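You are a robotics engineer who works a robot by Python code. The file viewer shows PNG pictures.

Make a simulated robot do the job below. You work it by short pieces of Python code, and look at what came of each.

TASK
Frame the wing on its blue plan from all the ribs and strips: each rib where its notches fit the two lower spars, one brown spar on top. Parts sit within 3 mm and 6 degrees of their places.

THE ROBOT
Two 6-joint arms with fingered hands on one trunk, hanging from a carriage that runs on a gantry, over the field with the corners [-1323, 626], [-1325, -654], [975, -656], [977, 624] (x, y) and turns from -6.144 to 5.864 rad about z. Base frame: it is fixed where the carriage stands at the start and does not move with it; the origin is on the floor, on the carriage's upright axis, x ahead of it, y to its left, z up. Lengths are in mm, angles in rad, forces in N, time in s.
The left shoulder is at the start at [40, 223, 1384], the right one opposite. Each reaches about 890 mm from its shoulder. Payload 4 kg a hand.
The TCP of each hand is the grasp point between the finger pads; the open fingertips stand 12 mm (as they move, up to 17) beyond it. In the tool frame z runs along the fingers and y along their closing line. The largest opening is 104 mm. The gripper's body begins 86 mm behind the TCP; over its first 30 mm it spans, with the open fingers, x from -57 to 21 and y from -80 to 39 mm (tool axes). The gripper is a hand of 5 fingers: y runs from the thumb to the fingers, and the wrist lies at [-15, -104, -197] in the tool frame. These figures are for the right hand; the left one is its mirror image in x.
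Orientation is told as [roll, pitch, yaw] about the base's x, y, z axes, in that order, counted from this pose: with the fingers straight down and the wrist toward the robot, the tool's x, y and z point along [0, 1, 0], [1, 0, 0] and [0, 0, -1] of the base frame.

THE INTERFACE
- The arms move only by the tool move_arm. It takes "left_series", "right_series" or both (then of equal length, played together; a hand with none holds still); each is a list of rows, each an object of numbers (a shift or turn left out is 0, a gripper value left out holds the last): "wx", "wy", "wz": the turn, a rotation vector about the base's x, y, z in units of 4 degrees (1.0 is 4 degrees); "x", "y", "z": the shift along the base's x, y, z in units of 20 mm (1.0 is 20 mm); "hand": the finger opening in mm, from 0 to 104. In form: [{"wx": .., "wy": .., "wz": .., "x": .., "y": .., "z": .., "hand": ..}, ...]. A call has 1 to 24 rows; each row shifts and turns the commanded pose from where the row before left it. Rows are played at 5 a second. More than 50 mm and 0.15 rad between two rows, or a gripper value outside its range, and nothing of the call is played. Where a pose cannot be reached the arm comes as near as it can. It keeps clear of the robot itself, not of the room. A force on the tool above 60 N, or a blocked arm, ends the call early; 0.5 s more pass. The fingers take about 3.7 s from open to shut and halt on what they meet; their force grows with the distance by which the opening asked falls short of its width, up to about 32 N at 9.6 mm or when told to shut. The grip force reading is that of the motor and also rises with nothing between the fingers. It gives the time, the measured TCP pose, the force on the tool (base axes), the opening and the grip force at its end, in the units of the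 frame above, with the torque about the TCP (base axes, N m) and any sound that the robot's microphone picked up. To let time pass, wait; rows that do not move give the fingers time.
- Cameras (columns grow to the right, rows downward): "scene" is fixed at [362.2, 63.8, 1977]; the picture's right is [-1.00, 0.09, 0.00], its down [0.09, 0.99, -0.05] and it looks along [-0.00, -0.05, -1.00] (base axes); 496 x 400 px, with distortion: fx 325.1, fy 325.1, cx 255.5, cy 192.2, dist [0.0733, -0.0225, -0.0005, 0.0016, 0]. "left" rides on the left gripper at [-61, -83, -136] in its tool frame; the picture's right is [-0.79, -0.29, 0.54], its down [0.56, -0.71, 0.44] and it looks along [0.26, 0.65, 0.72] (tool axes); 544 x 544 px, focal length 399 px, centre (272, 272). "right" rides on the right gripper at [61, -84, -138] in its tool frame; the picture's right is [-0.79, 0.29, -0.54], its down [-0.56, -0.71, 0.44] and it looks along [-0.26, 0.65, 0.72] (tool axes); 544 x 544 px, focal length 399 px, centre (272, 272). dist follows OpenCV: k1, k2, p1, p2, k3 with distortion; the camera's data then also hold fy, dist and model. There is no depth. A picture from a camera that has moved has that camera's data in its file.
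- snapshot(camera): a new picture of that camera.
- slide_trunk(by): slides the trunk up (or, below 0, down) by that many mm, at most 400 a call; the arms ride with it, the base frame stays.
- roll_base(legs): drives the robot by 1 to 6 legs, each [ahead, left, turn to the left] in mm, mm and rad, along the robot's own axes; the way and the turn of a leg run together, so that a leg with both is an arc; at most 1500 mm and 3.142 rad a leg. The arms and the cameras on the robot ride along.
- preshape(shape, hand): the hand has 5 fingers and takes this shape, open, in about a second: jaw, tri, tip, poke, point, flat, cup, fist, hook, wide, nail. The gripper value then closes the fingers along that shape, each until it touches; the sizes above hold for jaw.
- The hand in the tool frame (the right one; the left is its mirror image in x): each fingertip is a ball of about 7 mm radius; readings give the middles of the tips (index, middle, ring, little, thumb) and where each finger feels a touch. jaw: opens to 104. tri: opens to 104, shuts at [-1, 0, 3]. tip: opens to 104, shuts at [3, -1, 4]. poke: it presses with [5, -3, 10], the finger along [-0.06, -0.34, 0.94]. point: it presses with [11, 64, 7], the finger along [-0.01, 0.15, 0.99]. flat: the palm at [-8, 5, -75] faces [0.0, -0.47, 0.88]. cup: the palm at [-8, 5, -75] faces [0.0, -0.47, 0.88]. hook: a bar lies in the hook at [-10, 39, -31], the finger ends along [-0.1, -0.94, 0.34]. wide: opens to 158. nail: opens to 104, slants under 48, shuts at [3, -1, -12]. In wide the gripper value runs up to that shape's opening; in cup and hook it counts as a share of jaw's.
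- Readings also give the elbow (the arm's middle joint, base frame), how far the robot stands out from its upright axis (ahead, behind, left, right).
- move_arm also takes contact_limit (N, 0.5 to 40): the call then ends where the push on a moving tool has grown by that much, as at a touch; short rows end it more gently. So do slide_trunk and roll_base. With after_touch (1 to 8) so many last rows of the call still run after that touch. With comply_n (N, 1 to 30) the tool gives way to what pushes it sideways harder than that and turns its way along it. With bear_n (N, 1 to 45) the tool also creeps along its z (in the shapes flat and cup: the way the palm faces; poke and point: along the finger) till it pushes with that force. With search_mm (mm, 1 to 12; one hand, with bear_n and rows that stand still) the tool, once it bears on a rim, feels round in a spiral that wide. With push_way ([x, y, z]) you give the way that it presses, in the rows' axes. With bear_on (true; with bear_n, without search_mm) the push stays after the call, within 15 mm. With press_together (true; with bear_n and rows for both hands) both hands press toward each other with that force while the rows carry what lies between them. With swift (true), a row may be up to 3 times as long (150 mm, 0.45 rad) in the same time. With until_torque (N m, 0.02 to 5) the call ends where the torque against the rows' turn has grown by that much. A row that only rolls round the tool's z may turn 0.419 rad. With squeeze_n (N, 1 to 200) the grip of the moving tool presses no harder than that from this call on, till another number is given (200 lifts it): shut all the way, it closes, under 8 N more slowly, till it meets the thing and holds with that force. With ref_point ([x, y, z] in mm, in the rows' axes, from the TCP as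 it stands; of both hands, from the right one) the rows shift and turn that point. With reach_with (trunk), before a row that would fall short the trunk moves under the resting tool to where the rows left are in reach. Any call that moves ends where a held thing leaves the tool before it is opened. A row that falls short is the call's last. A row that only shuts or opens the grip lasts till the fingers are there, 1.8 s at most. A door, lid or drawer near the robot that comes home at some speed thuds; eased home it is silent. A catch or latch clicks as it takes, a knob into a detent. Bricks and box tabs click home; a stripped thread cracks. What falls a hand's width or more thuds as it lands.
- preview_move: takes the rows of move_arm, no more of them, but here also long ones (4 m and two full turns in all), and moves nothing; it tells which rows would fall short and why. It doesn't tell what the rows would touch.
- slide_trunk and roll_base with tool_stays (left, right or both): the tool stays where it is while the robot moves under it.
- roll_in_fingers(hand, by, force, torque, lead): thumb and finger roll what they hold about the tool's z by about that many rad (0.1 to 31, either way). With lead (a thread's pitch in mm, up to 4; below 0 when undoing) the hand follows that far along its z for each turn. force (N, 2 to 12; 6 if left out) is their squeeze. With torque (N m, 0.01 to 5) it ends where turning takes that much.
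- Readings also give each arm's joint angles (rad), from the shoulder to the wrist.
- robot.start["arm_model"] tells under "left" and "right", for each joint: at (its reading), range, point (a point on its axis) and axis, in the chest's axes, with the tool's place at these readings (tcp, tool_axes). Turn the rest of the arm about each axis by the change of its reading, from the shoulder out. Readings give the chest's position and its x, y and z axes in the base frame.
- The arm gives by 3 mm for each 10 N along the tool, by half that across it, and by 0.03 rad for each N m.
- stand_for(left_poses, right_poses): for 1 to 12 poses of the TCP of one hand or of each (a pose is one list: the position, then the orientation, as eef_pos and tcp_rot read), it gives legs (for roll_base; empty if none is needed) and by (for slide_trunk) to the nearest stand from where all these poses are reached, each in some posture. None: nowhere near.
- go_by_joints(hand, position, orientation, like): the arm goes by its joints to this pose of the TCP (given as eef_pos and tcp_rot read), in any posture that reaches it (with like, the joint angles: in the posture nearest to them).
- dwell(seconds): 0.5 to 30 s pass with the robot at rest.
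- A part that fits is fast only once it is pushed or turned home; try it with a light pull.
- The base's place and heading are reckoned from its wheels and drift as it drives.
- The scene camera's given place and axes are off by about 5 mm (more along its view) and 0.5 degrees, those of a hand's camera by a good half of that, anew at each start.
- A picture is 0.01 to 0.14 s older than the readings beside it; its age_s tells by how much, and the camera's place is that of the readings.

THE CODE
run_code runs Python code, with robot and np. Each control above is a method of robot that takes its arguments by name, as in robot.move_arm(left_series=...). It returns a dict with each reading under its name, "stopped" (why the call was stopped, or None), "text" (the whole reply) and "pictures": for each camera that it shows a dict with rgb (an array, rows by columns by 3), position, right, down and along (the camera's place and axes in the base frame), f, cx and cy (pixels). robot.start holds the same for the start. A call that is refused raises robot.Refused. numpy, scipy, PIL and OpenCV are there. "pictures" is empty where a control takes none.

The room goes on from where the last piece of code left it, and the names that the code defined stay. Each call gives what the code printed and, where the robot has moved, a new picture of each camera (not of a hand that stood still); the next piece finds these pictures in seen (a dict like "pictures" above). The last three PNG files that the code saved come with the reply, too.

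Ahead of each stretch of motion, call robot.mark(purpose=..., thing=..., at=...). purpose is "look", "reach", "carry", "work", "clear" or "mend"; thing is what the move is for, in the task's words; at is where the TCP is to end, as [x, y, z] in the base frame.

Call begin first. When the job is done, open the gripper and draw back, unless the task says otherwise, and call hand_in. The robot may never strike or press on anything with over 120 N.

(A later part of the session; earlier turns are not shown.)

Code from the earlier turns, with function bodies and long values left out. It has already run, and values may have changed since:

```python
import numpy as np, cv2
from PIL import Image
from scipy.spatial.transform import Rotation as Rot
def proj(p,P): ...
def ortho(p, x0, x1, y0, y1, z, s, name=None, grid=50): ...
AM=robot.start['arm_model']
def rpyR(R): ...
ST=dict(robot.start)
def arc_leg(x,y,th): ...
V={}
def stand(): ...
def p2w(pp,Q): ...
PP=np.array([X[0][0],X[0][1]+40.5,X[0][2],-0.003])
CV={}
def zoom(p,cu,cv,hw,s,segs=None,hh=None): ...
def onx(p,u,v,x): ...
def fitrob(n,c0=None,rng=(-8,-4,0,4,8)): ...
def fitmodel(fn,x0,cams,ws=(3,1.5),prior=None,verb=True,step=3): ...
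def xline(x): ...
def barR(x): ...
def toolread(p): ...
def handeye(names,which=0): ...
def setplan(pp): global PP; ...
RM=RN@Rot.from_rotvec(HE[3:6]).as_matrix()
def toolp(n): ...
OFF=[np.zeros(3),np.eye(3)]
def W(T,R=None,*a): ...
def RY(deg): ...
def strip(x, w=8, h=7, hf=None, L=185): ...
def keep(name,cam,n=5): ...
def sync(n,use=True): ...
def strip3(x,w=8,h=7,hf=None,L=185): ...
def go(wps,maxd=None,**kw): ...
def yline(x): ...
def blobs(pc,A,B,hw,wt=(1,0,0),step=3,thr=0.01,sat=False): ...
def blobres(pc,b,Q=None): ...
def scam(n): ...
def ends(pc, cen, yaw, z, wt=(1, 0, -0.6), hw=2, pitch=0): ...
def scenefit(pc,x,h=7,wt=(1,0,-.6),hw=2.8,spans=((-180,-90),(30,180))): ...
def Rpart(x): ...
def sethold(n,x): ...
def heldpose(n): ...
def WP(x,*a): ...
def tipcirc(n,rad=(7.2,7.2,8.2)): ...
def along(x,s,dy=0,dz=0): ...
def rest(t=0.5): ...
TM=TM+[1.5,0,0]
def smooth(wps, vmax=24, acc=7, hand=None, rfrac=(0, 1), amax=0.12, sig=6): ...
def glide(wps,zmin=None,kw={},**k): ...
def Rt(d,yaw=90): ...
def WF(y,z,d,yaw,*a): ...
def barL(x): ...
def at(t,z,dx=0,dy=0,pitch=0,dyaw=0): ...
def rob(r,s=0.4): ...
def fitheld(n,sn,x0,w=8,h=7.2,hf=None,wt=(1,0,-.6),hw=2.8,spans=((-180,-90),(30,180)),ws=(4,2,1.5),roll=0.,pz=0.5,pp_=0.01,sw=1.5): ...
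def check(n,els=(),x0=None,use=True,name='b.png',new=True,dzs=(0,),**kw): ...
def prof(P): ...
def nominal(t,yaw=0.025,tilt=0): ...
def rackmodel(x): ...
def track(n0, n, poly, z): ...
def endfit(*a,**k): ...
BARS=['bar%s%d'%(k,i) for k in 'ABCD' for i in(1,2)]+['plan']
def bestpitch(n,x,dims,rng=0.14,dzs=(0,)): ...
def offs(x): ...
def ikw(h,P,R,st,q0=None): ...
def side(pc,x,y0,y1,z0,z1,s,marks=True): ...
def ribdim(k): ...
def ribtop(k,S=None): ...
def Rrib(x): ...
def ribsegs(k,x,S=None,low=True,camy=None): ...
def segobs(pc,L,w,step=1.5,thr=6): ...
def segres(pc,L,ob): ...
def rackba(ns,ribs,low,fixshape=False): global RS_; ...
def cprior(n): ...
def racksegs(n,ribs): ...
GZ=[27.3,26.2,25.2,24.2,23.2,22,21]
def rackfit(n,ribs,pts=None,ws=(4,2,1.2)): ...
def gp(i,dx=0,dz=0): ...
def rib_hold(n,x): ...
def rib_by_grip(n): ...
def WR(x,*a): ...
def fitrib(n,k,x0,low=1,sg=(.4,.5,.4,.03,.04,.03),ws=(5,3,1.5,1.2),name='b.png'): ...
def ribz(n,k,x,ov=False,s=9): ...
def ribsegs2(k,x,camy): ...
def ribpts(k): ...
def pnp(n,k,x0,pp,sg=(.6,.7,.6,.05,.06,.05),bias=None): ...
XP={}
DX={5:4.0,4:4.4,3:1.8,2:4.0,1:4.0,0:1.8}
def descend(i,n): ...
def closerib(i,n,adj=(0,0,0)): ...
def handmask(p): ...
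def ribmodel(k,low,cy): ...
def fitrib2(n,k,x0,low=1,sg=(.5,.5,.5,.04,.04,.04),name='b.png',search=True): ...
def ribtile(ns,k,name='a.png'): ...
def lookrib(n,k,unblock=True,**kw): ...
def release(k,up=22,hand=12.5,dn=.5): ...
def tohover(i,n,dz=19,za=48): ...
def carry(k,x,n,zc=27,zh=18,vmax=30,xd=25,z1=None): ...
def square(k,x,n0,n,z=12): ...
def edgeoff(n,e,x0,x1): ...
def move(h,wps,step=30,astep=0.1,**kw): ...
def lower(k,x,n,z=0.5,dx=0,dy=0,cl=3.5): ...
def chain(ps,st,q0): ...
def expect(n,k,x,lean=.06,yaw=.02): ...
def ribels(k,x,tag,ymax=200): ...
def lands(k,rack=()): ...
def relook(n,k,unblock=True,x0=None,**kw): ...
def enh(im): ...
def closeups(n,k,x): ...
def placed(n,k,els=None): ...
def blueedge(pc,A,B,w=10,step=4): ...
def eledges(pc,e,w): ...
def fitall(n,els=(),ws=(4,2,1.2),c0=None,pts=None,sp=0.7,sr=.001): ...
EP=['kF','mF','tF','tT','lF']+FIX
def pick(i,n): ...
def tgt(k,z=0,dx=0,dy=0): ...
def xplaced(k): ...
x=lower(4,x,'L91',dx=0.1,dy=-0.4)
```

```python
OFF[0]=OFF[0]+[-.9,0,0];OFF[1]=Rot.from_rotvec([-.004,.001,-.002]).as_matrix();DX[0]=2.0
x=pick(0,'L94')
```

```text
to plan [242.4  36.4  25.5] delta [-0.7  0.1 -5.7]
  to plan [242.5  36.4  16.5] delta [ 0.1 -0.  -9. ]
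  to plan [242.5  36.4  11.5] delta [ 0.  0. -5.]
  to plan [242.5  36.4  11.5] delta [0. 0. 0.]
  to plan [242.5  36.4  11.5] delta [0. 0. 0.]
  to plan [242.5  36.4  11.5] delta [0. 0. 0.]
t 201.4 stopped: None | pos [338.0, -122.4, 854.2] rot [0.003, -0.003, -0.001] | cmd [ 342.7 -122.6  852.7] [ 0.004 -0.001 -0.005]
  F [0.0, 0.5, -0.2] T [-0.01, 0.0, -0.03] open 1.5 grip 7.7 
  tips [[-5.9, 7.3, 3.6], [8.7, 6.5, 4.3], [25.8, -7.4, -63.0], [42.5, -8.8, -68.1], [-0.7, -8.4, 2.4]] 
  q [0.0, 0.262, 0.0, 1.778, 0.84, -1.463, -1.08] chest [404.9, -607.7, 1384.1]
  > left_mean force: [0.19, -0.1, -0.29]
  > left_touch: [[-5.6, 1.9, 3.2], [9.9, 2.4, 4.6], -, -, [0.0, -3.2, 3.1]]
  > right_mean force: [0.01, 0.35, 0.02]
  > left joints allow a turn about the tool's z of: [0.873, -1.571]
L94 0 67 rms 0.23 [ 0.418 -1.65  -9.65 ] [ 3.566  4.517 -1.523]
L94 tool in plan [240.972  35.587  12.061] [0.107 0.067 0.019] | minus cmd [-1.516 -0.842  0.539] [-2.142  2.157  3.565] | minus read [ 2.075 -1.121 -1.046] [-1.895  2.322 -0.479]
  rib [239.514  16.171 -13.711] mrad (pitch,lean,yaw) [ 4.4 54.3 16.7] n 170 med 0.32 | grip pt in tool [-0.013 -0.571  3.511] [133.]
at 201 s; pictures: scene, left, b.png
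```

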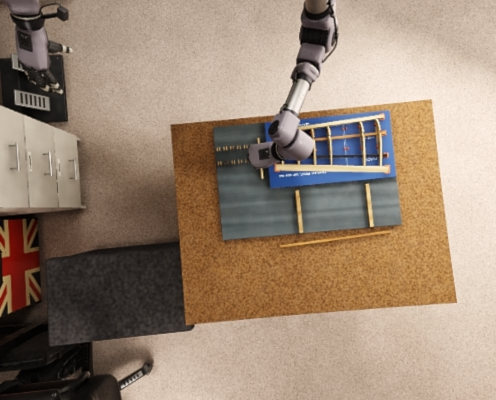

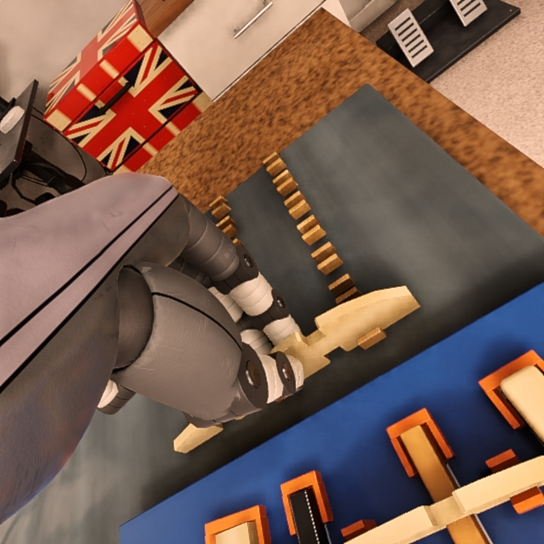

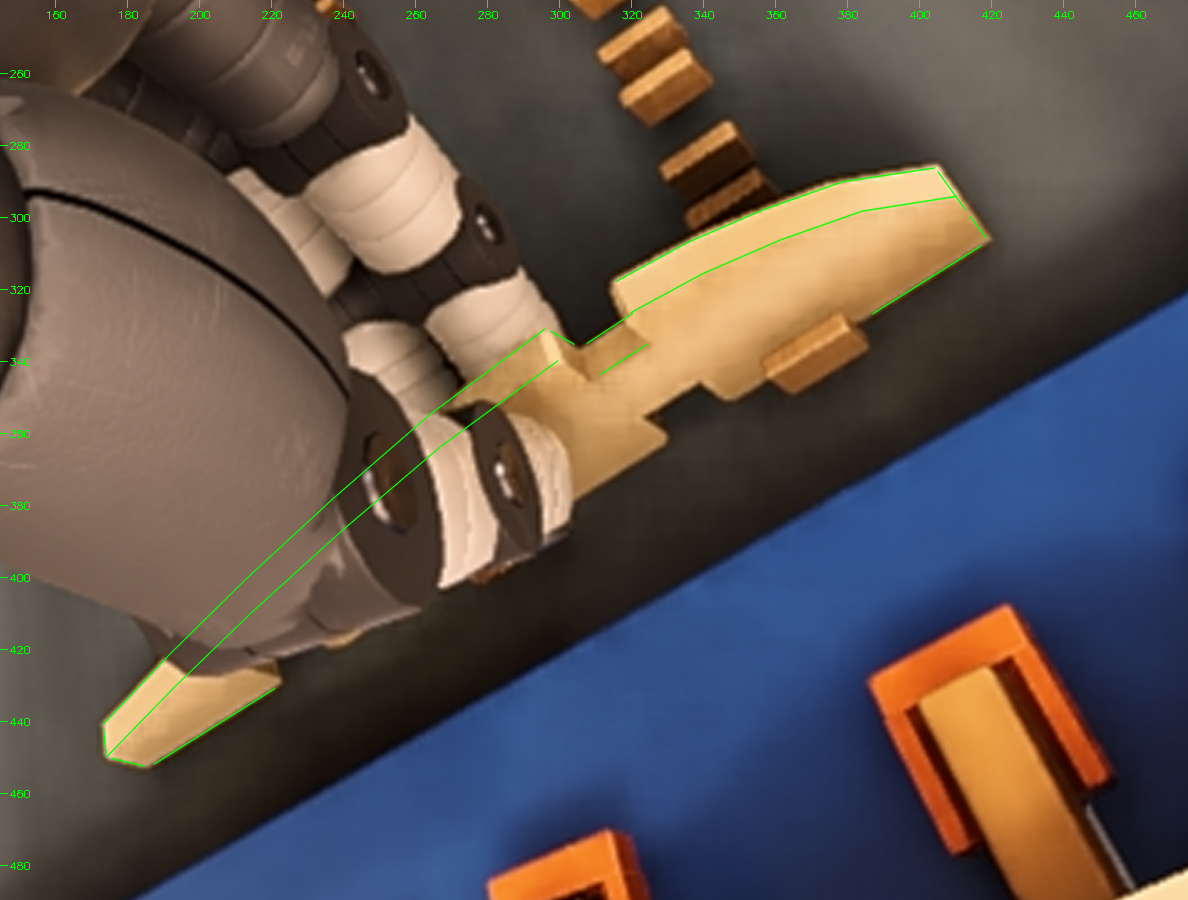

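```python
RACK=[]
def tgt(k,z=0,dx=0,dy=0): xk=(k-3)*55;return np.array([xk+dx,-0.8+dy,z,0,0,0],float)
x=expect('L94',2,x+[-.7,0,0,0,0,0],lean=.055,yaw=.035)
x=carry(2,x,'L95',zc=37,z1=33,vmax=28,xd=20,zh=18)
```

```text
20 rows [[241.0, 35.6, 14.7], [191.1, 32.5, 59.5], [9.7, 21.4, 62.1], [-54.4, 18.7, 43.7]]
t 205.9 stopped: None | pos [41.7, -139.8, 886.9] rot [-0.005, -0.038, -0.041] | cmd [  47.3 -139.1  884.4] [-0.    -0.037 -0.04 ]
  F [-0.1, 0.2, -0.3] T [0.0, 0.02, 0.01] open 2.2 grip 8.1 
  tips [[-5.9, 7.3, 3.6], [8.7, 6.5, 4.3], [26.5, -5.5, -66.0], [42.9, -7.3, -71.1], [-0.2, -8.6, 3.1]] 
  q [-0.504, 1.26, 0.0, 1.552, 2.077, -0.97, -1.663] chest [404.9, -607.7, 1384.1]
  > left_touch: [[-6.2, 2.1, 4.0], [10.4, 2.3, 2.9], -, -, [-0.6, -3.0, 3.1]]
  > left joints allow a turn about the tool's z of: [1.222, -0.524]
L95 42 396 rms 0.3 [ 0.205 -1.776 -8.892] [2.931 3.095 0.58 ]
L95 tool in plan [-54.69   18.551  44.124] [-0.107 -2.01  -2.18 ] | minus cmd [-1.796 -0.972  0.913] [-1.718  2.139  0.418] | minus read [ 2.714 -0.443 -1.448] [1.607 1.753 0.119]
  by grip [-56.341  -0.914  18.366] [ 0.5 20.  -3.1]
  rib [-56.201  -1.245  19.127] mrad (pitch,lean,yaw) [ 7.3 22.9  5.9] n 196 med 0.22 | grip pt in tool [-0.495 -1.19   2.62 ] [136. 136. 136. 136. 136. 136.]
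at 206 s; pictures: scene, left, b.png
```

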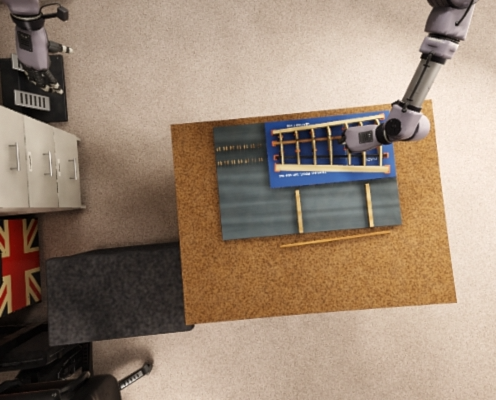

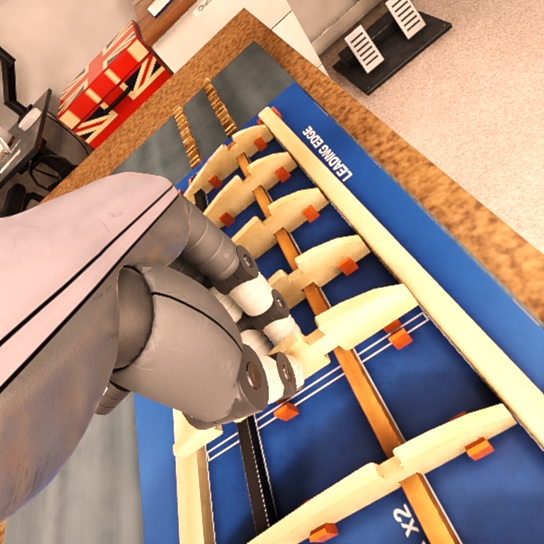

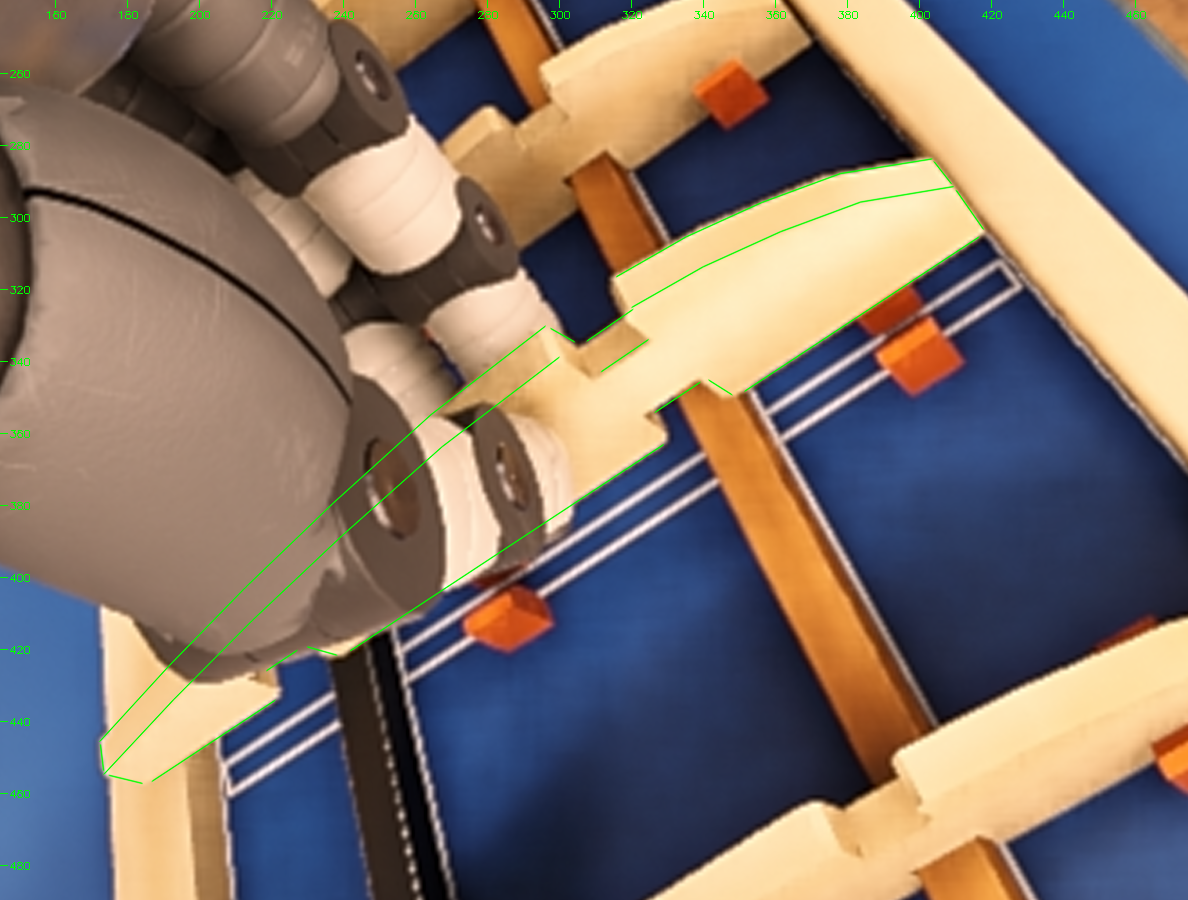

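```python
x=square(2,x,'L95','L96',11.8);print({e:edgeoff('L96',e,-95,-65) for e in EP[:5]})
```

```text
5 rows [[-54.5, 18.6, 43.1], [-54.3, 18.8, 41.5], [-53.8, 19.1, 38.1], [-53.6, 19.2, 36.7]]
t 207.4 stopped: None | pos [43.6, -137.6, 878.6] rot [-0.011, -0.047, -0.046] | cmd [  48.4 -138.5  876.9] [-0.007 -0.045 -0.046]
  F [0.8, 1.2, -1.0] T [-0.01, 0.03, -0.04] open 2.2 grip 7.9 
  tips [[-5.9, 7.3, 3.6], [8.7, 6.5, 4.3], [26.5, -5.5, -66.0], [42.9, -7.3, -71.1], [-0.2, -8.6, 3.1]] 
  q [-0.449, 1.201, 0.0, 1.518, 2.016, -1.031, -1.655] chest [404.9, -607.7, 1384.1]
  > left_touch: [[-5.5, 2.0, 3.2], [10.1, 2.2, 3.2], -, -, [0.3, -2.9, 2.9]]
  > left joints allow a turn about the tool's z of: [1.222, -0.698]
L96 22 399 rms 0.29 [-0.72  -2.966 -9.768] [3.917 3.657 0.252]
L96 tool in plan [-53.62   19.617  36.159] [-0.511 -2.509 -2.454] | minus cmd [-1.846 -0.525  0.41 ] [-1.747  1.667  1.183] | minus read [ 2.586 -1.192 -0.435] [ 0.658  1.654 -0.079]
  by grip [-55.022  -0.355  11.297] [-0.  14.5  0.8]
  rib [-55.208  -0.47   11.68 ] mrad (pitch,lean,yaw) [-4.4 12.1 -1.5] n 194 med 0.2 | grip pt in tool [-0.525 -1.372  2.313] [124. 124. 124. 124. 124. 124.]
{'kF': (np.float64(-0.22), 20), 'mF': (np.float64(0.06), 20), 'tF': (np.float64(0.05), 13), 'tT': (np.float64(-0.13), 18), 'lF': (np.float64(0.02), 19)}
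at 207 s; pictures: scene, left, b.png
```

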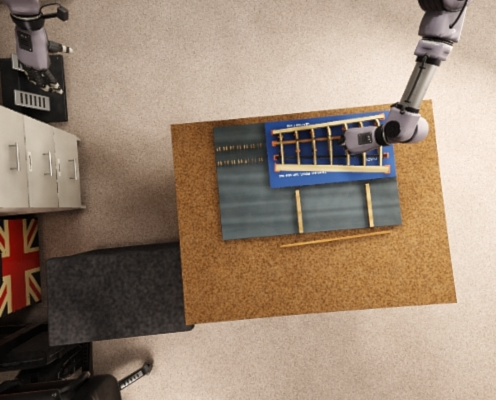

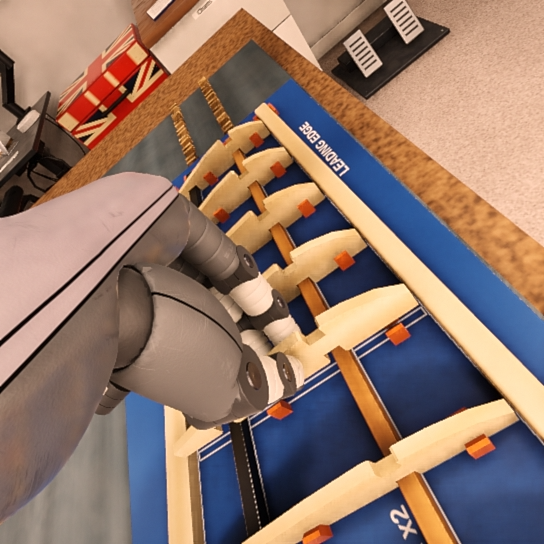

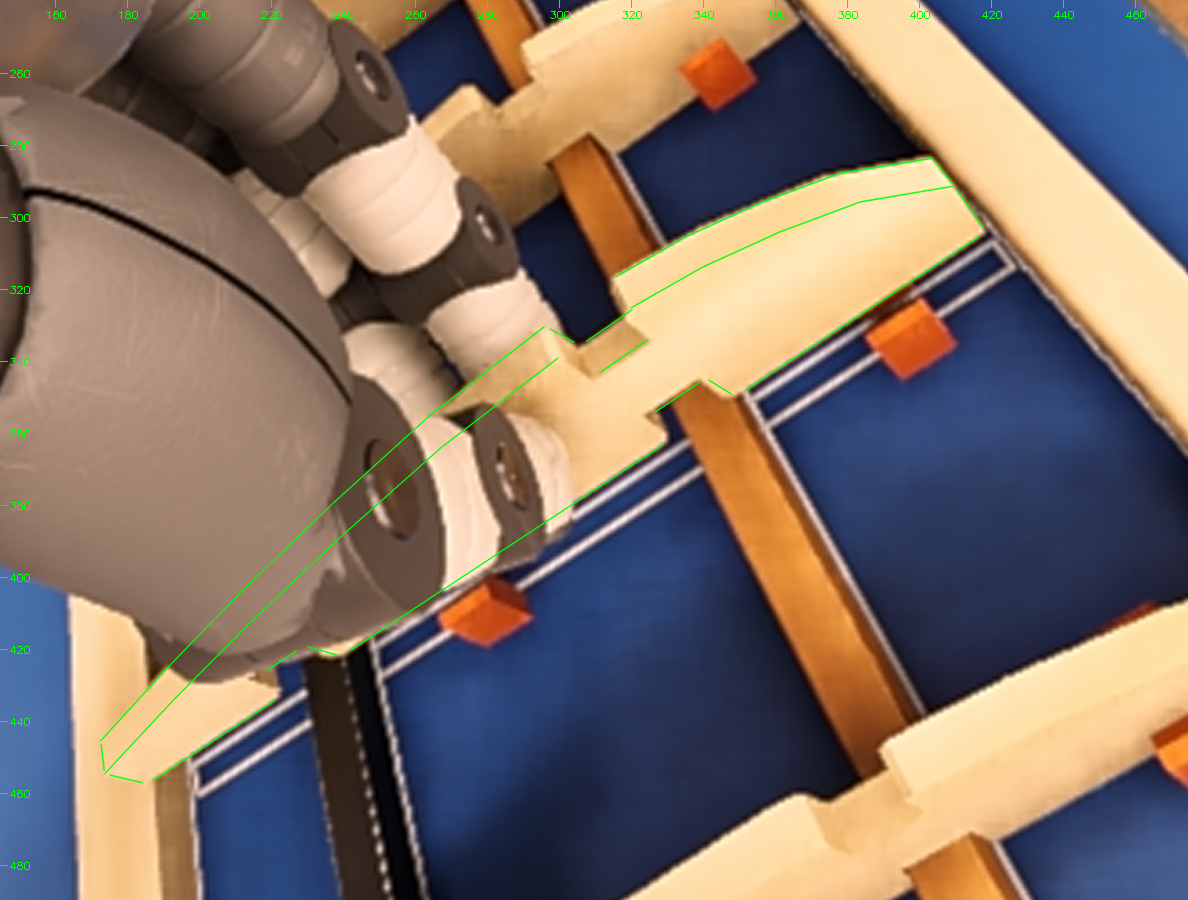

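```python
rib_hold('L96',x);x=lower(2,x,'L97',z=0.7,dx=0.0,dy=-0.4)
```

```text
to plan [-51.8  19.7  33.6] delta [ 0.  -0.4 -2.2]
  to plan [-51.8  19.7  24.8] delta [ 0.   0.  -8.8]
t 208.7 stopped: None | pos [43.3, -138.8, 867.6] rot [-0.011, -0.047, -0.046] | cmd [  48.4 -138.9  865.9] [-0.007 -0.045 -0.046]
  F [-0.6, -0.2, -0.2] T [0.0, 0.02, 0.0] open 2.2 grip 8.3 
  tips [[-5.9, 7.3, 3.6], [8.7, 6.5, 4.3], [26.5, -5.5, -66.0], [42.9, -7.3, -71.1], [-0.2, -8.6, 3.1]] 
  q [-0.41, 1.145, 0.0, 1.489, 1.96, -1.066, -1.655] chest [404.9, -607.7, 1384.1]
  > left_touch: [[-5.3, 2.5, 2.9], [9.9, 1.0, 3.4], -, -, [-0.1, -2.4, 3.6]]
  > left joints allow a turn about the tool's z of: [1.222, -1.222]
L97 0 389 rms 0.3 [  1.084  -2.953 -10.074] [1.93  1.654 0.075]
L97 tool in plan [-53.433  19.123  24.94 ] [-0.52  -2.552 -2.407] | minus cmd [-1.659 -0.62   0.172] [-1.943  0.918  1.997] | minus read [ 2.362 -1.344 -0.898] [1.455 1.454 1.409]
  by grip [-54.986  -0.971   0.464] [-4.6 11.3 -0.7]
  rib [-55.117  -0.733   0.446] mrad (pitch,lean,yaw) [ 7.4 16.6  7.5] n 132 med 0.28 | grip pt in tool [-0.562 -1.531  2.091] [77.]
at 209 s; pictures: scene, left, b.png
```

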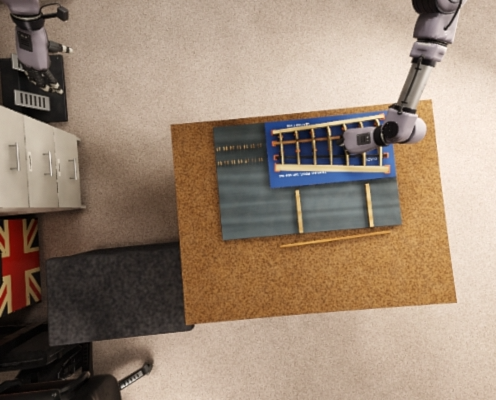

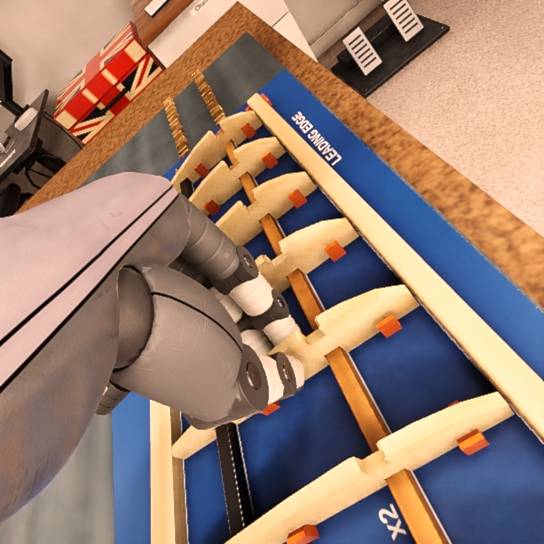

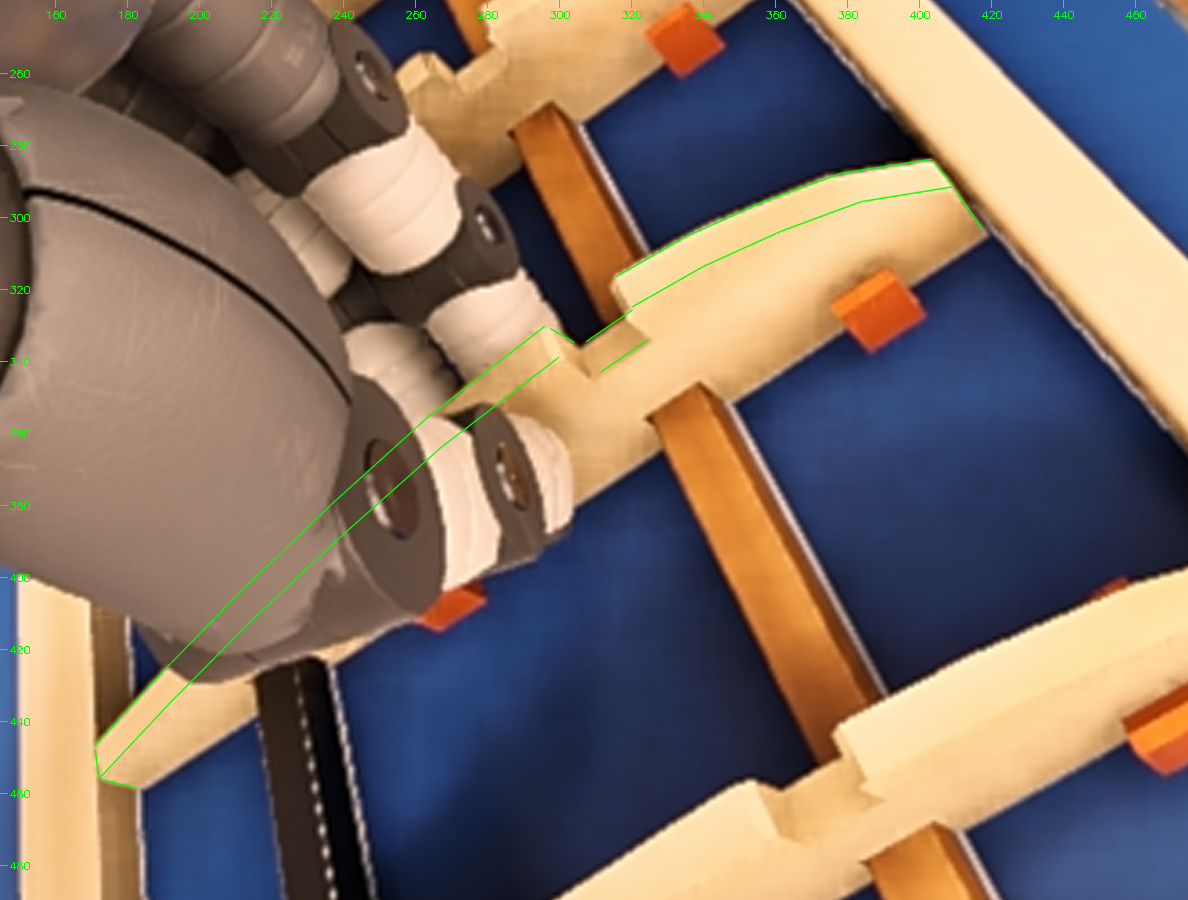

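```python
release(2,up=27,dn=.3);XP[2]=placed('L98',2)
keep('S98','scene',8)
```

```text
t 211.1 stopped: None | pos [44.3, -138.2, 895.0] rot [-0.008, -0.045, -0.046] | cmd [  48.4 -138.9  892.9] [-0.007 -0.045 -0.046]
  F [-0.3, 0.5, 0.6] T [-0.01, 0.04, 0.0] open 12.1 grip 0.0 
  tips [[-7.0, 12.7, 3.9], [9.9, 12.7, 3.9], [25.9, -6.1, -55.6], [41.9, -8.7, -62.0], [-0.2, -13.4, 3.3]] 
  q [-0.517, 1.293, 0.0, 1.559, 2.117, -0.967, -1.67] chest [404.8, -607.6, 1384.1]
  > left joints allow a turn about the tool's z of: [1.222, -0.349]
L98 0 402 rms 0.29 [-0.16  -1.298 -8.882] [ 1.966  3.156 -0.136]
L98 tool in plan [-53.306  19.924  52.405] [-0.386 -2.399 -2.486] | minus cmd [-1.533  0.182  0.636] [0.517 3.494 0.732] | minus read [ 1.936 -0.252 -1.404] [0.572 2.209 0.416]
  rib [-55.793  -0.575   0.529] turn mrad (pitch,lean,yaw) [ 2.7 20.3  3.5] n 70 med 0.21 | grip pt in tool [-0.951 -3.294 29.521]
{'kF': (np.float64(-0.24), 18), 'mF': (np.float64(0.06), 18), 'tF': (np.float64(0.03), 14), 'tT': (np.float64(-0.13), 18), 'lF': (np.float64(0.08), 8)}
at 211 s; pictures: scene, left, b.png
```

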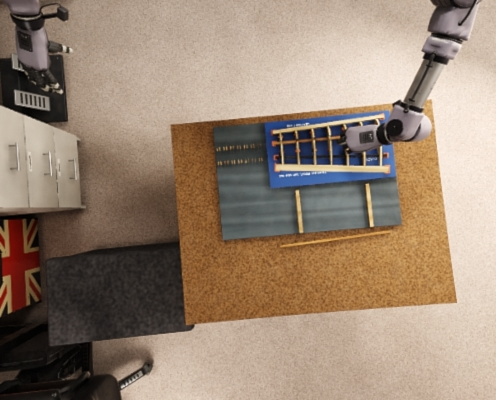

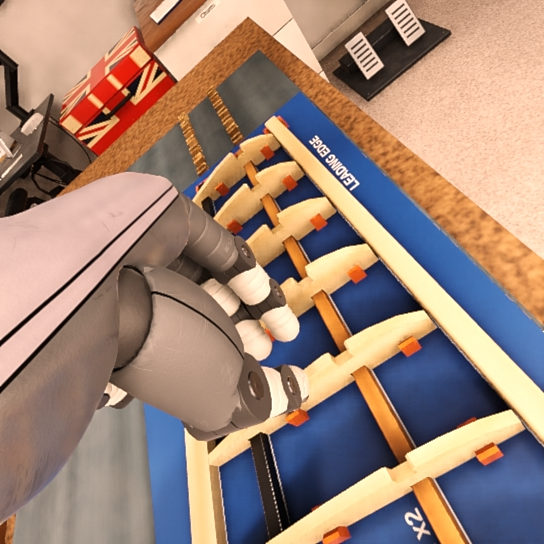

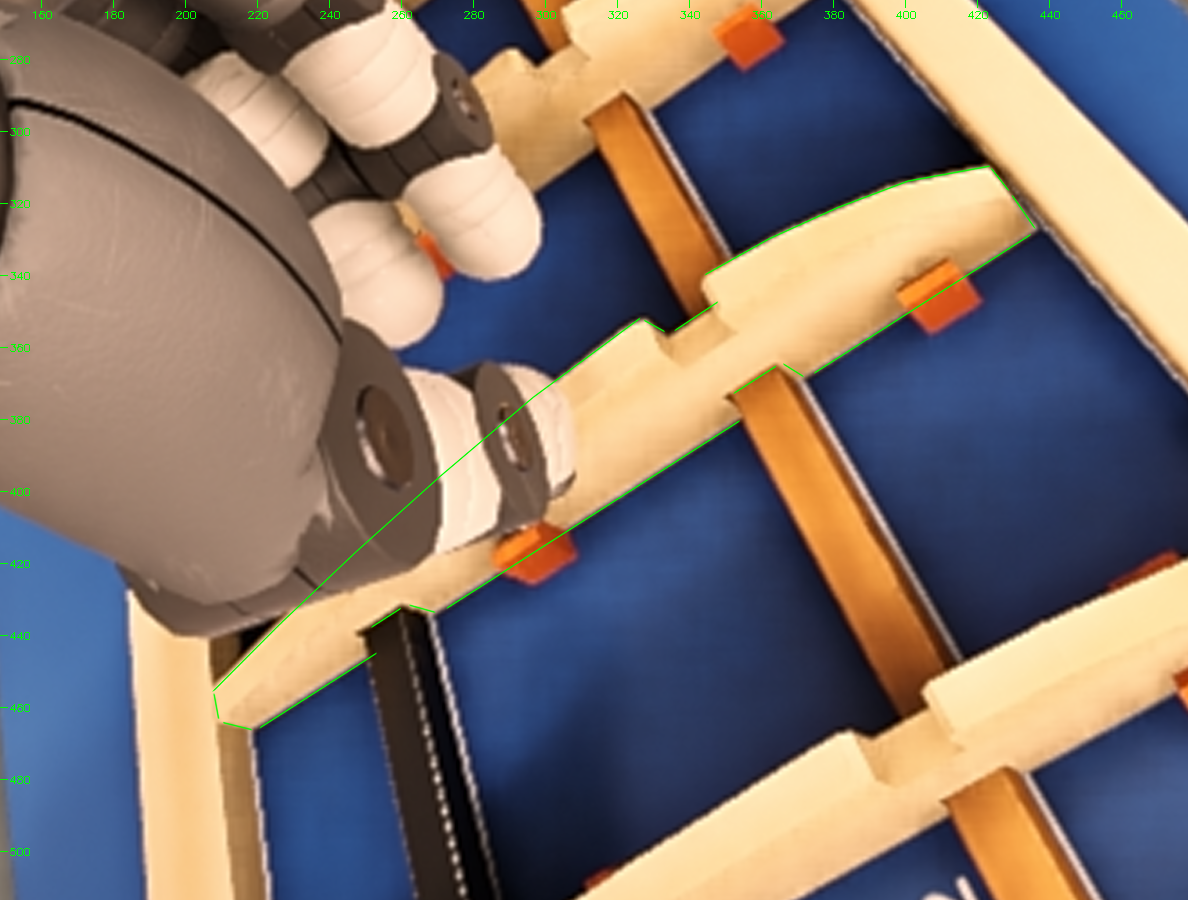

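```python
for n in V:
    if 'tips' in V[n] and V[n]['tips'][0][2]<-3: print(n,V[n]['tips'].tolist(),toolp(n)[0] if n in CV else None,np.degrees(rpyR(V[n]['R'])))
print({k:XP[k].round(3).tolist() for k in sorted(XP)})
sc=scam('S98');xs=scenefit(sc,[8,347,-16,.052,0],spans=((-180,-20),(0,180)),wt=(1,1,0));print(ends(sc,xs[:2],xs[3],-9,wt=(1,1,0)))
ortho(sc,-260,280,140,420,-12,2.2,'a.png');print(BARS)
```

```text
L11 [[-7.5, 15.2, -12.1], [10.1, -3.9, -47.2], [26.3, -6.9, -55.8], [42.0, -10.5, -62.6], [-0.6, -17.5, -13.3]] [-12.428 165.872  27.697] [ 0.229 -0.401 83.251]
{0: [-166.122, -0.66, 0.411, 0.012, 0.004, 0.009], 1: [-110.512, -0.161, -0.117, 0.004, 0.012, 0.009], 2: [-55.793, -0.575, 0.529, 0.003, 0.02, 0.003], 3: [-0.743, -0.716, 0.722, 0.007, 0.016, 0.003], 4: [53.717, -0.699, 0.282, 0.004, 0.026, 0.003], 5: [109.531, 0.097, -0.005, 0.004, 0.033, 0.002], 6: [163.975, -1.381, 0.278, 0.01, 0.012, 0.002]}
  scene: y 346.81 yaw 0.0524 n 113 med 0.33
(array([-189.779,  192.405]), np.float64(1.3129877176368296))
['barA1', 'barA2', 'barB1', 'barB2', 'barC1', 'barC2', 'barD1', 'barD2', 'plan']
at 211 s; pictures: a.png
```

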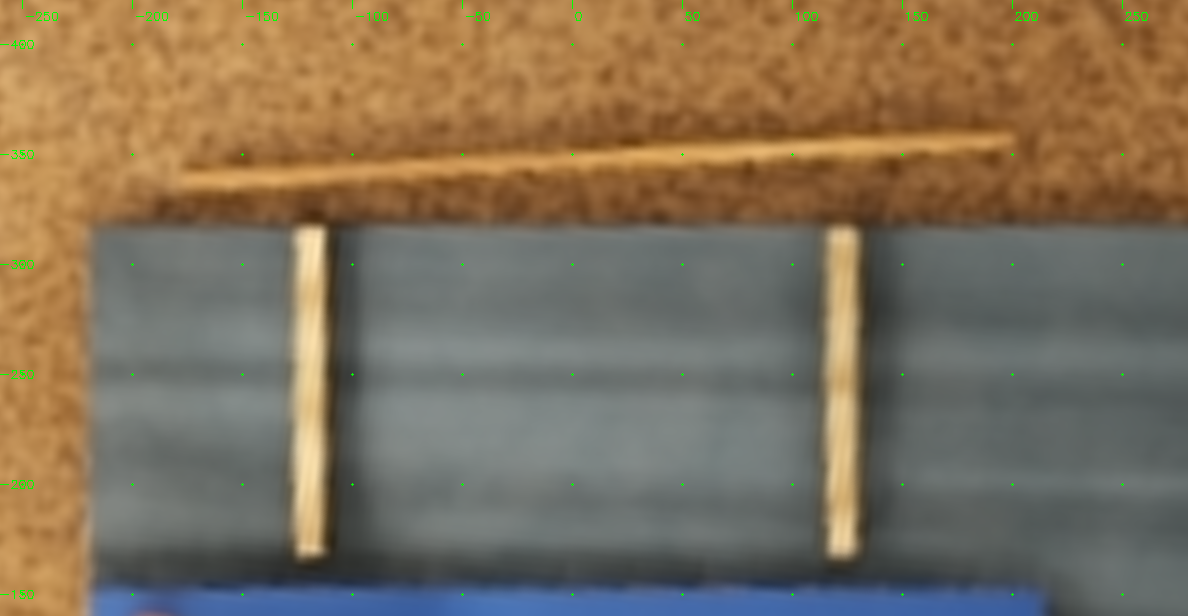

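```python
def toolcam(n):
    tc=dict(V[n]);tc['position']=TM.copy();tc['right'],tc['down'],tc['along']=RM[:,0],RM[:,1],RM[:,2];return tc
tc=toolcam('L11');print(proj(tc,V['L11']['tips'][[0,4]]))
Image.fromarray(V['L11']['rgb'].astype(np.uint8)).resize((1088,1088),Image.BICUBIC).save('a.png')
Image.fromarray(zoom(tc,265,345,85,7)).save('b.png')
```

```text
[[264.461 309.221]
 [272.055 381.065]]
at 211 s; pictures: a.png, b.png
```

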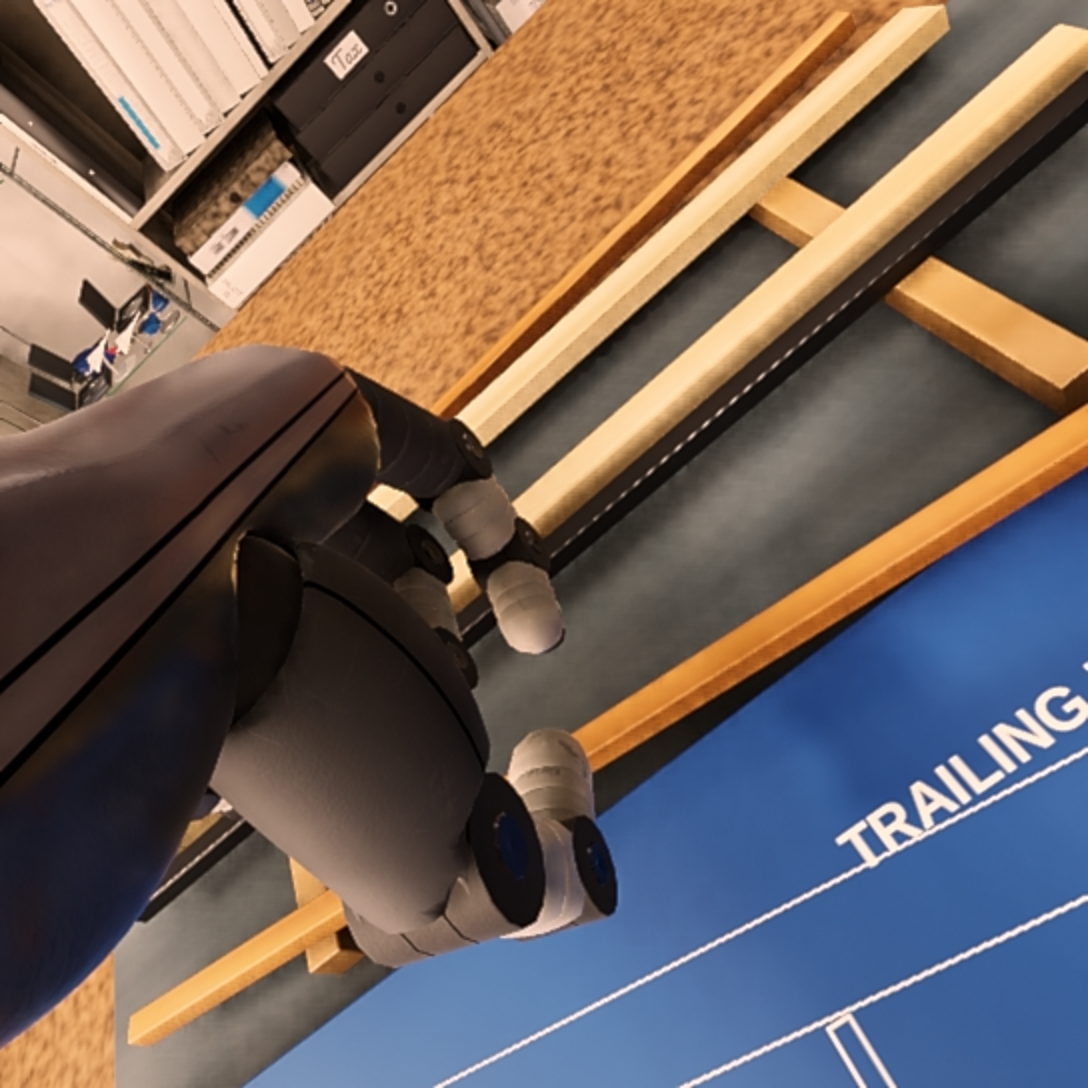

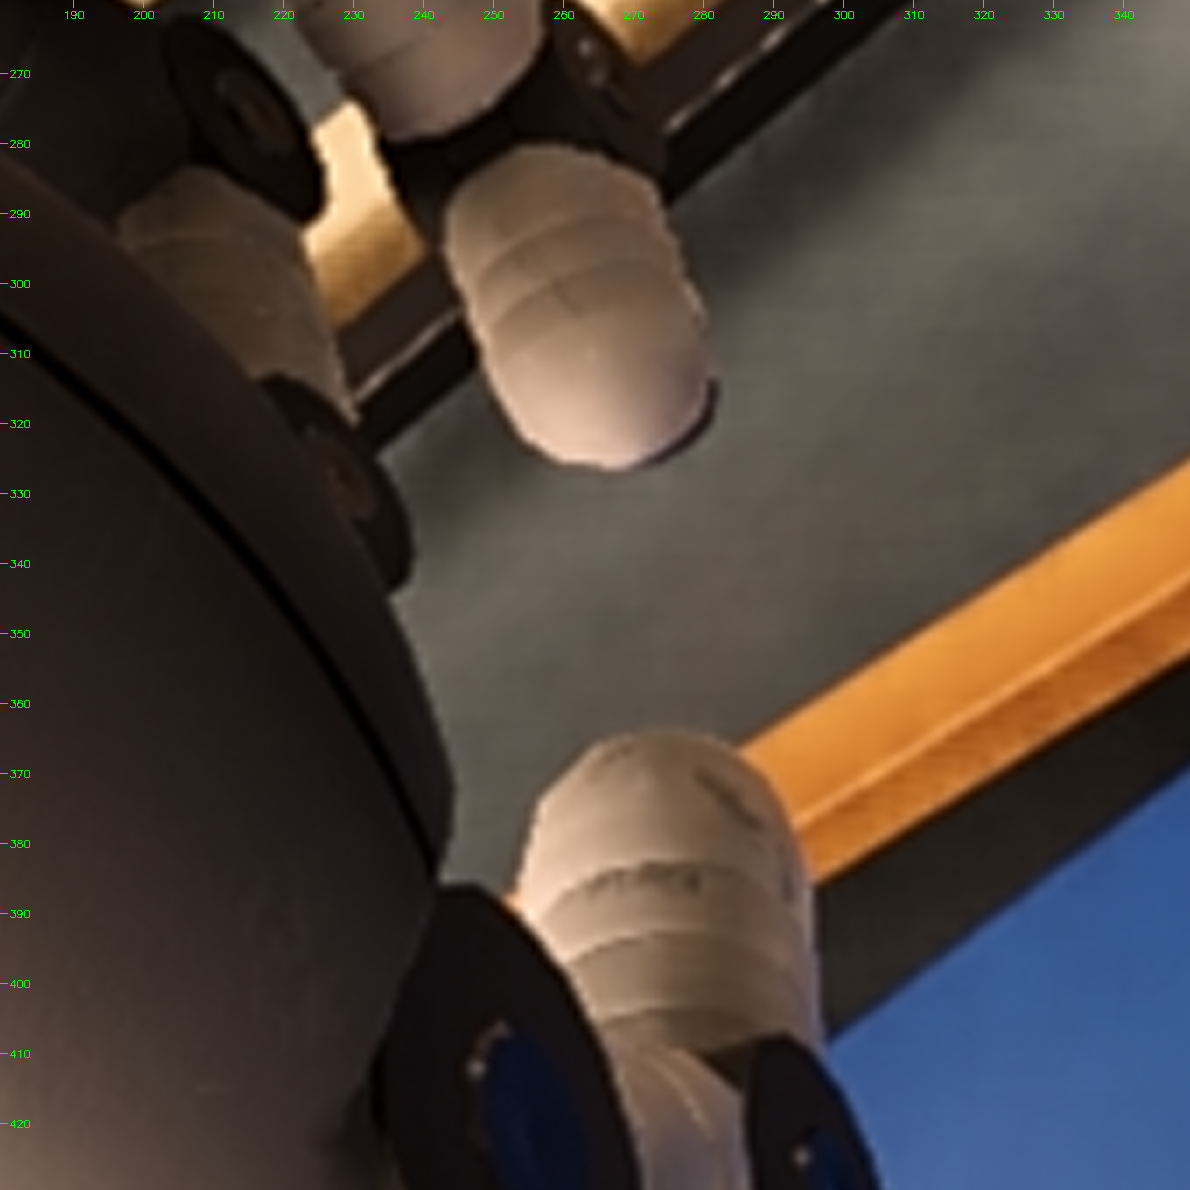

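```python
for px in((297,429),(264,269),(236,222),(227,328),(252,425)):print(px,[onx(tc,*px,xx).round(1).tolist() for xx in(-17,-9,2)])
import itertools,time
poses=[([-17,346,-21],103),([-17,346,25],103),([-17,200,10],100),([-26,0,40],92),([-26,0,40],110),([-26,0,15],92),([-26,0,15],110)]
res=[];t0=time.time()
for sx,sy,th,z in itertools.product((420,470,520,570),(-440,-400,-360,-320),(90,100,110,120),(1384,)):
    st=(sx,sy,np.radians(th),z);q0=[0.0,0.5,0,1.6,0.9,-1.3,-1];sm=9;mm=9
    for T,yw in poses:
        q,e,m,s,el=ikw('left',p2w(PP,np.array(T,float)),RY(yw),st,[0.2,0.1,0,1.6,0.1,-1.4,0]);
        if e>1e-3:sm=-1;break
        sm=min(sm,s);mm=min(mm,m)
    if sm>0:res.append((round(min(mm,.3)+sm,3),round(mm,2),round(sm,3),sx,sy,th,z))
res.sort(reverse=True);print(time.time()-t0);[print(r) for r in res[:14]];print(AM['left']['range'])
```

```text
(297, 429) [[-17.0, -49.7, -41.6], [-9.0, -43.0, -24.2], [2.0, -33.7, -0.1]]
(264, 269) [[-17.0, 28.6, -19.2], [-9.0, 48.6, 2.1], [2.0, 76.2, 31.3]]
(236, 222) [[-17.0, 52.6, -30.8], [-9.0, 76.7, -11.4], [2.0, 109.9, 15.1]]
(227, 328) [[-17.0, -23.8, -64.0], [-9.0, -12.7, -50.4], [2.0, 2.6, -31.6]]
(252, 425) [[-17.0, -52.5, -64.6], [-9.0, -46.3, -51.1], [2.0, -37.7, -32.4]]
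0.594721794128418
(np.float64(0.587), np.float64(0.31), np.float64(0.287), 420, -440, 90, 1384)
(np.float64(0.577), np.float64(0.34), np.float64(0.277), 470, -400, 100, 1384)
(np.float64(0.574), np.float64(0.28), np.float64(0.294), 420, -400, 100, 1384)
(np.float64(0.566), np.float64(0.35), np.float64(0.266), 520, -320, 110, 1384)
(np.float64(0.544), np.float64(0.3), np.float64(0.244), 470, -360, 100, 1384)
(np.float64(0.539), np.float64(0.26), np.float64(0.283), 470, -320, 110, 1384)
(np.float64(0.53), np.float64(0.44), np.float64(0.23), 570, -320, 110, 1384)
(np.float64(0.522), np.float64(0.41), np.float64(0.222), 520, -400, 100, 1384)
(np.float64(0.52), np.float64(0.27), np.float64(0.248), 420, -400, 90, 1384)
(np.float64(0.519), np.float64(0.37), np.float64(0.219), 470, -440, 90, 1384)
(np.float64(0.519), np.float64(0.23), np.float64(0.284), 420, -360, 100, 1384)
(np.float64(0.516), np.float64(0.34), np.float64(0.216), 520, -360, 110, 1384)
(np.float64(0.514), np.float64(0.25), np.float64(0.268), 470, -360, 110, 1384)
(np.float64(0.466), np.float64(0.21), np.float64(0.254), 420, -320, 100, 1384)
[[-1.15192, 2.96706], [-0.40143, 2.56563], [0.0, 0.0], [0.03491, 2.51327], [-2.86234, 2.86234], [-2.00713, 2.00713], [-3.00197, 3.00197]]
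at 211 s; pictures: none, as the robot has not moved
```

```python
poses=[([-12,346,-21],111),([-12,346,20],111),([-17,200,10],108),([-22,0,40],100),([-22,0,40],114),([-22,0,15],100),([-22,0,15],114)]
res=[]
for sx,sy,th,z in list(itertools.product((405,440,480,520,560),(-560,-520,-480,-440,-400,-360),(70,80,90,100,110),(1384,)))+[(405,-607.7,66.5,z) for z in(1384,1330,1280,1230)]:
    st=(sx,sy,np.radians(th),z);sm=9;mm=9
    for T,yw in poses:
        q,e,m,s,el=ikw('left',p2w(PP,np.array(T,float)),RY(yw),st,[0.2,0.1,0,1.6,0.1,-1.4,0]);
        if e>1e-3:sm=-1;break
        sm=min(sm,s);mm=min(mm,m)
    if sy<-600:print(z,sm,mm)
    if sm>0:res.append((round(float(min(mm,.3)+sm),3),round(float(mm),2),round(float(sm),3),sx,sy,th,z))
res.sort(reverse=True);[print(r) for r in res[:14]];
```

```text
1384 -1 9
1330 -1 0.334774917632932
1280 -1 0.7224327872534215
1230 -1 0.6924221340436283
(0.583, 0.33, 0.283, 440, -440, 90, 1384)
(0.582, 0.3, 0.287, 405, -440, 90, 1384)
(0.572, 0.33, 0.272, 405, -480, 80, 1384)
(0.572, 0.3, 0.272, 440, -400, 100, 1384)
(0.561, 0.35, 0.261, 480, -400, 100, 1384)
(0.552, 0.31, 0.252, 480, -360, 100, 1384)
(0.545, 0.26, 0.288, 440, -360, 100, 1384)
(0.543, 0.25, 0.289, 405, -400, 90, 1384)
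(0.539, 0.3, 0.244, 440, -400, 90, 1384)
(0.533, 0.38, 0.233, 480, -440, 90, 1384)
(0.531, 0.23, 0.306, 405, -360, 100, 1384)
(0.529, 0.41, 0.229, 520, -400, 100, 1384)
(0.521, 0.3, 0.221, 520, -360, 110, 1384)
(0.521, 0.25, 0.273, 405, -400, 100, 1384)
at 211 s; pictures: none, as the robot has not moved
```

```python
def chain(ps,q0):
    for T,yw,st in ps:
        q,e,m,s,el=ikw('left',p2w(PP,np.array(T,float)),RY(yw),st,q0);q0=q;print('  ',np.round(T),round(yw),q.round(2),round(e,4),round(m,2),round(s,3))
    return q
sB=np.array(stand());sC=np.array([430,-440,np.radians(90),1384.1]);q=ST['left_joint angles']
A=np.array([-53,20,52.]);M=np.array([-25,170,80.]);Z=np.array([-12,346,10.]);ym=62
q=chain([(A+(M-A)*t,-2+(ym+2)*t,sB) for t in np.linspace(0,1,6)],q);print()
q=chain([(M,ym,sB+(sC-sB)*t) for t in np.linspace(0,1,5)],q);print()
q=chain([(M+(Z-M)*t,ym+(111-ym)*t,sC) for t in np.linspace(0,1,5)]+[([-12,346,-21],111,sC),([-17,200,20],108,sC),([-20,100,45],108,sC),([-20,0,40],108,sC),([-20,0,15],108,sC)],q)
print(arc_leg(430-2.4,-440,np.radians(90)),ST['right_eef_pos'],ST['right_elbow'] if 'right_elbow' in ST else [k for k in ST if 'elb' in k])
```

```text
[-53.  20.  52.] -2 [-0.54  1.31  0.    1.61  2.06 -0.9  -1.6 ] 0.0001 0.61 0.147
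   [-47.  50.  58.] 11 [-0.52  1.3   0.    1.62  2.02 -0.79 -1.38] 0.0 0.63 0.146
   [-42.  80.  63.] 24 [-0.49  1.28  0.    1.65  1.88 -0.67 -1.09] 0.0 0.66 0.15
   [-36. 110.  69.] 36 [-0.44  1.21  0.    1.68  1.61 -0.61 -0.71] 0.0 0.71 0.177
   [-31. 140.  74.] 49 [-0.35  1.1   0.    1.68  1.27 -0.65 -0.31] 0.0 0.8 0.211
   [-25. 170.  80.] 62 [-0.23  0.98  0.    1.66  0.96 -0.75 -0.  ] 0.0 0.85 0.252

   [-25. 170.  80.] 62 [-0.23  0.98  0.    1.66  0.96 -0.75 -0.  ] 0.0 0.85 0.252
   [-25. 170.  80.] 62 [-0.17  0.86  0.    1.74  0.89 -0.87 -0.07] 0.0 0.77 0.304
   [-25. 170.  80.] 62 [-0.12  0.74  0.    1.81  0.83 -0.99 -0.14] 0.0 0.7 0.338
   [-25. 170.  80.] 62 [-0.09  0.63  0.    1.87  0.78 -1.09 -0.23] 0.0 0.64 0.35
   [-25. 170.  80.] 62 [-0.08  0.53  0.    1.92  0.74 -1.18 -0.33] 0.0 0.59 0.355

   [-25. 170.  80.] 62 [-0.08  0.53  0.    1.92  0.74 -1.18 -0.33] 0.0 0.59 0.355
   [-22. 214.  62.] 74 [ 0.05  0.36  0.    1.77  0.5  -1.18 -0.21] 0.0 0.74 0.42
   [-18. 258.  45.] 86 [ 0.17  0.23  0.    1.58  0.27 -1.11 -0.06] 0.0 0.63 0.46
   [-15. 302.  28.] 99 [ 0.3   0.13  0.    1.34  0.04 -1.01  0.15] 0.0 0.53 0.45
   [-12. 346.  10.] 111 [ 0.46  0.06  0.    1.02 -0.2  -0.88  0.44] 0.0 0.47 0.342
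   [-12 346 -21] 111 [ 0.49  0.06  0.    0.87 -0.23 -0.76  0.47] 0.0 0.46 0.285
   [-17 200  20] 108 [-0.01  0.13  0.    1.68 -0.09 -1.06  0.38] 0.0 0.53 0.445
   [-20 100  45] 108 [-0.31  0.21  0.    2.03 -0.07 -1.12  0.45] 0.0 0.48 0.385
   [-20   0  40] 108 [-0.65  0.27  0.    2.19 -0.13 -0.96  0.59] 0.0 0.32 0.317
   [-20   0  15] 108 [-0.64  0.24  0.    2.11 -0.14 -0.89  0.57] 0.0 0.41 0.368
[170.39191256921794, 9.678705284664472, 0.41079632679489664] [870.1, -373.3, 1056.9] [927.9, -775.6, 1264.4]
at 211 s; pictures: none, as the robot has not moved
```

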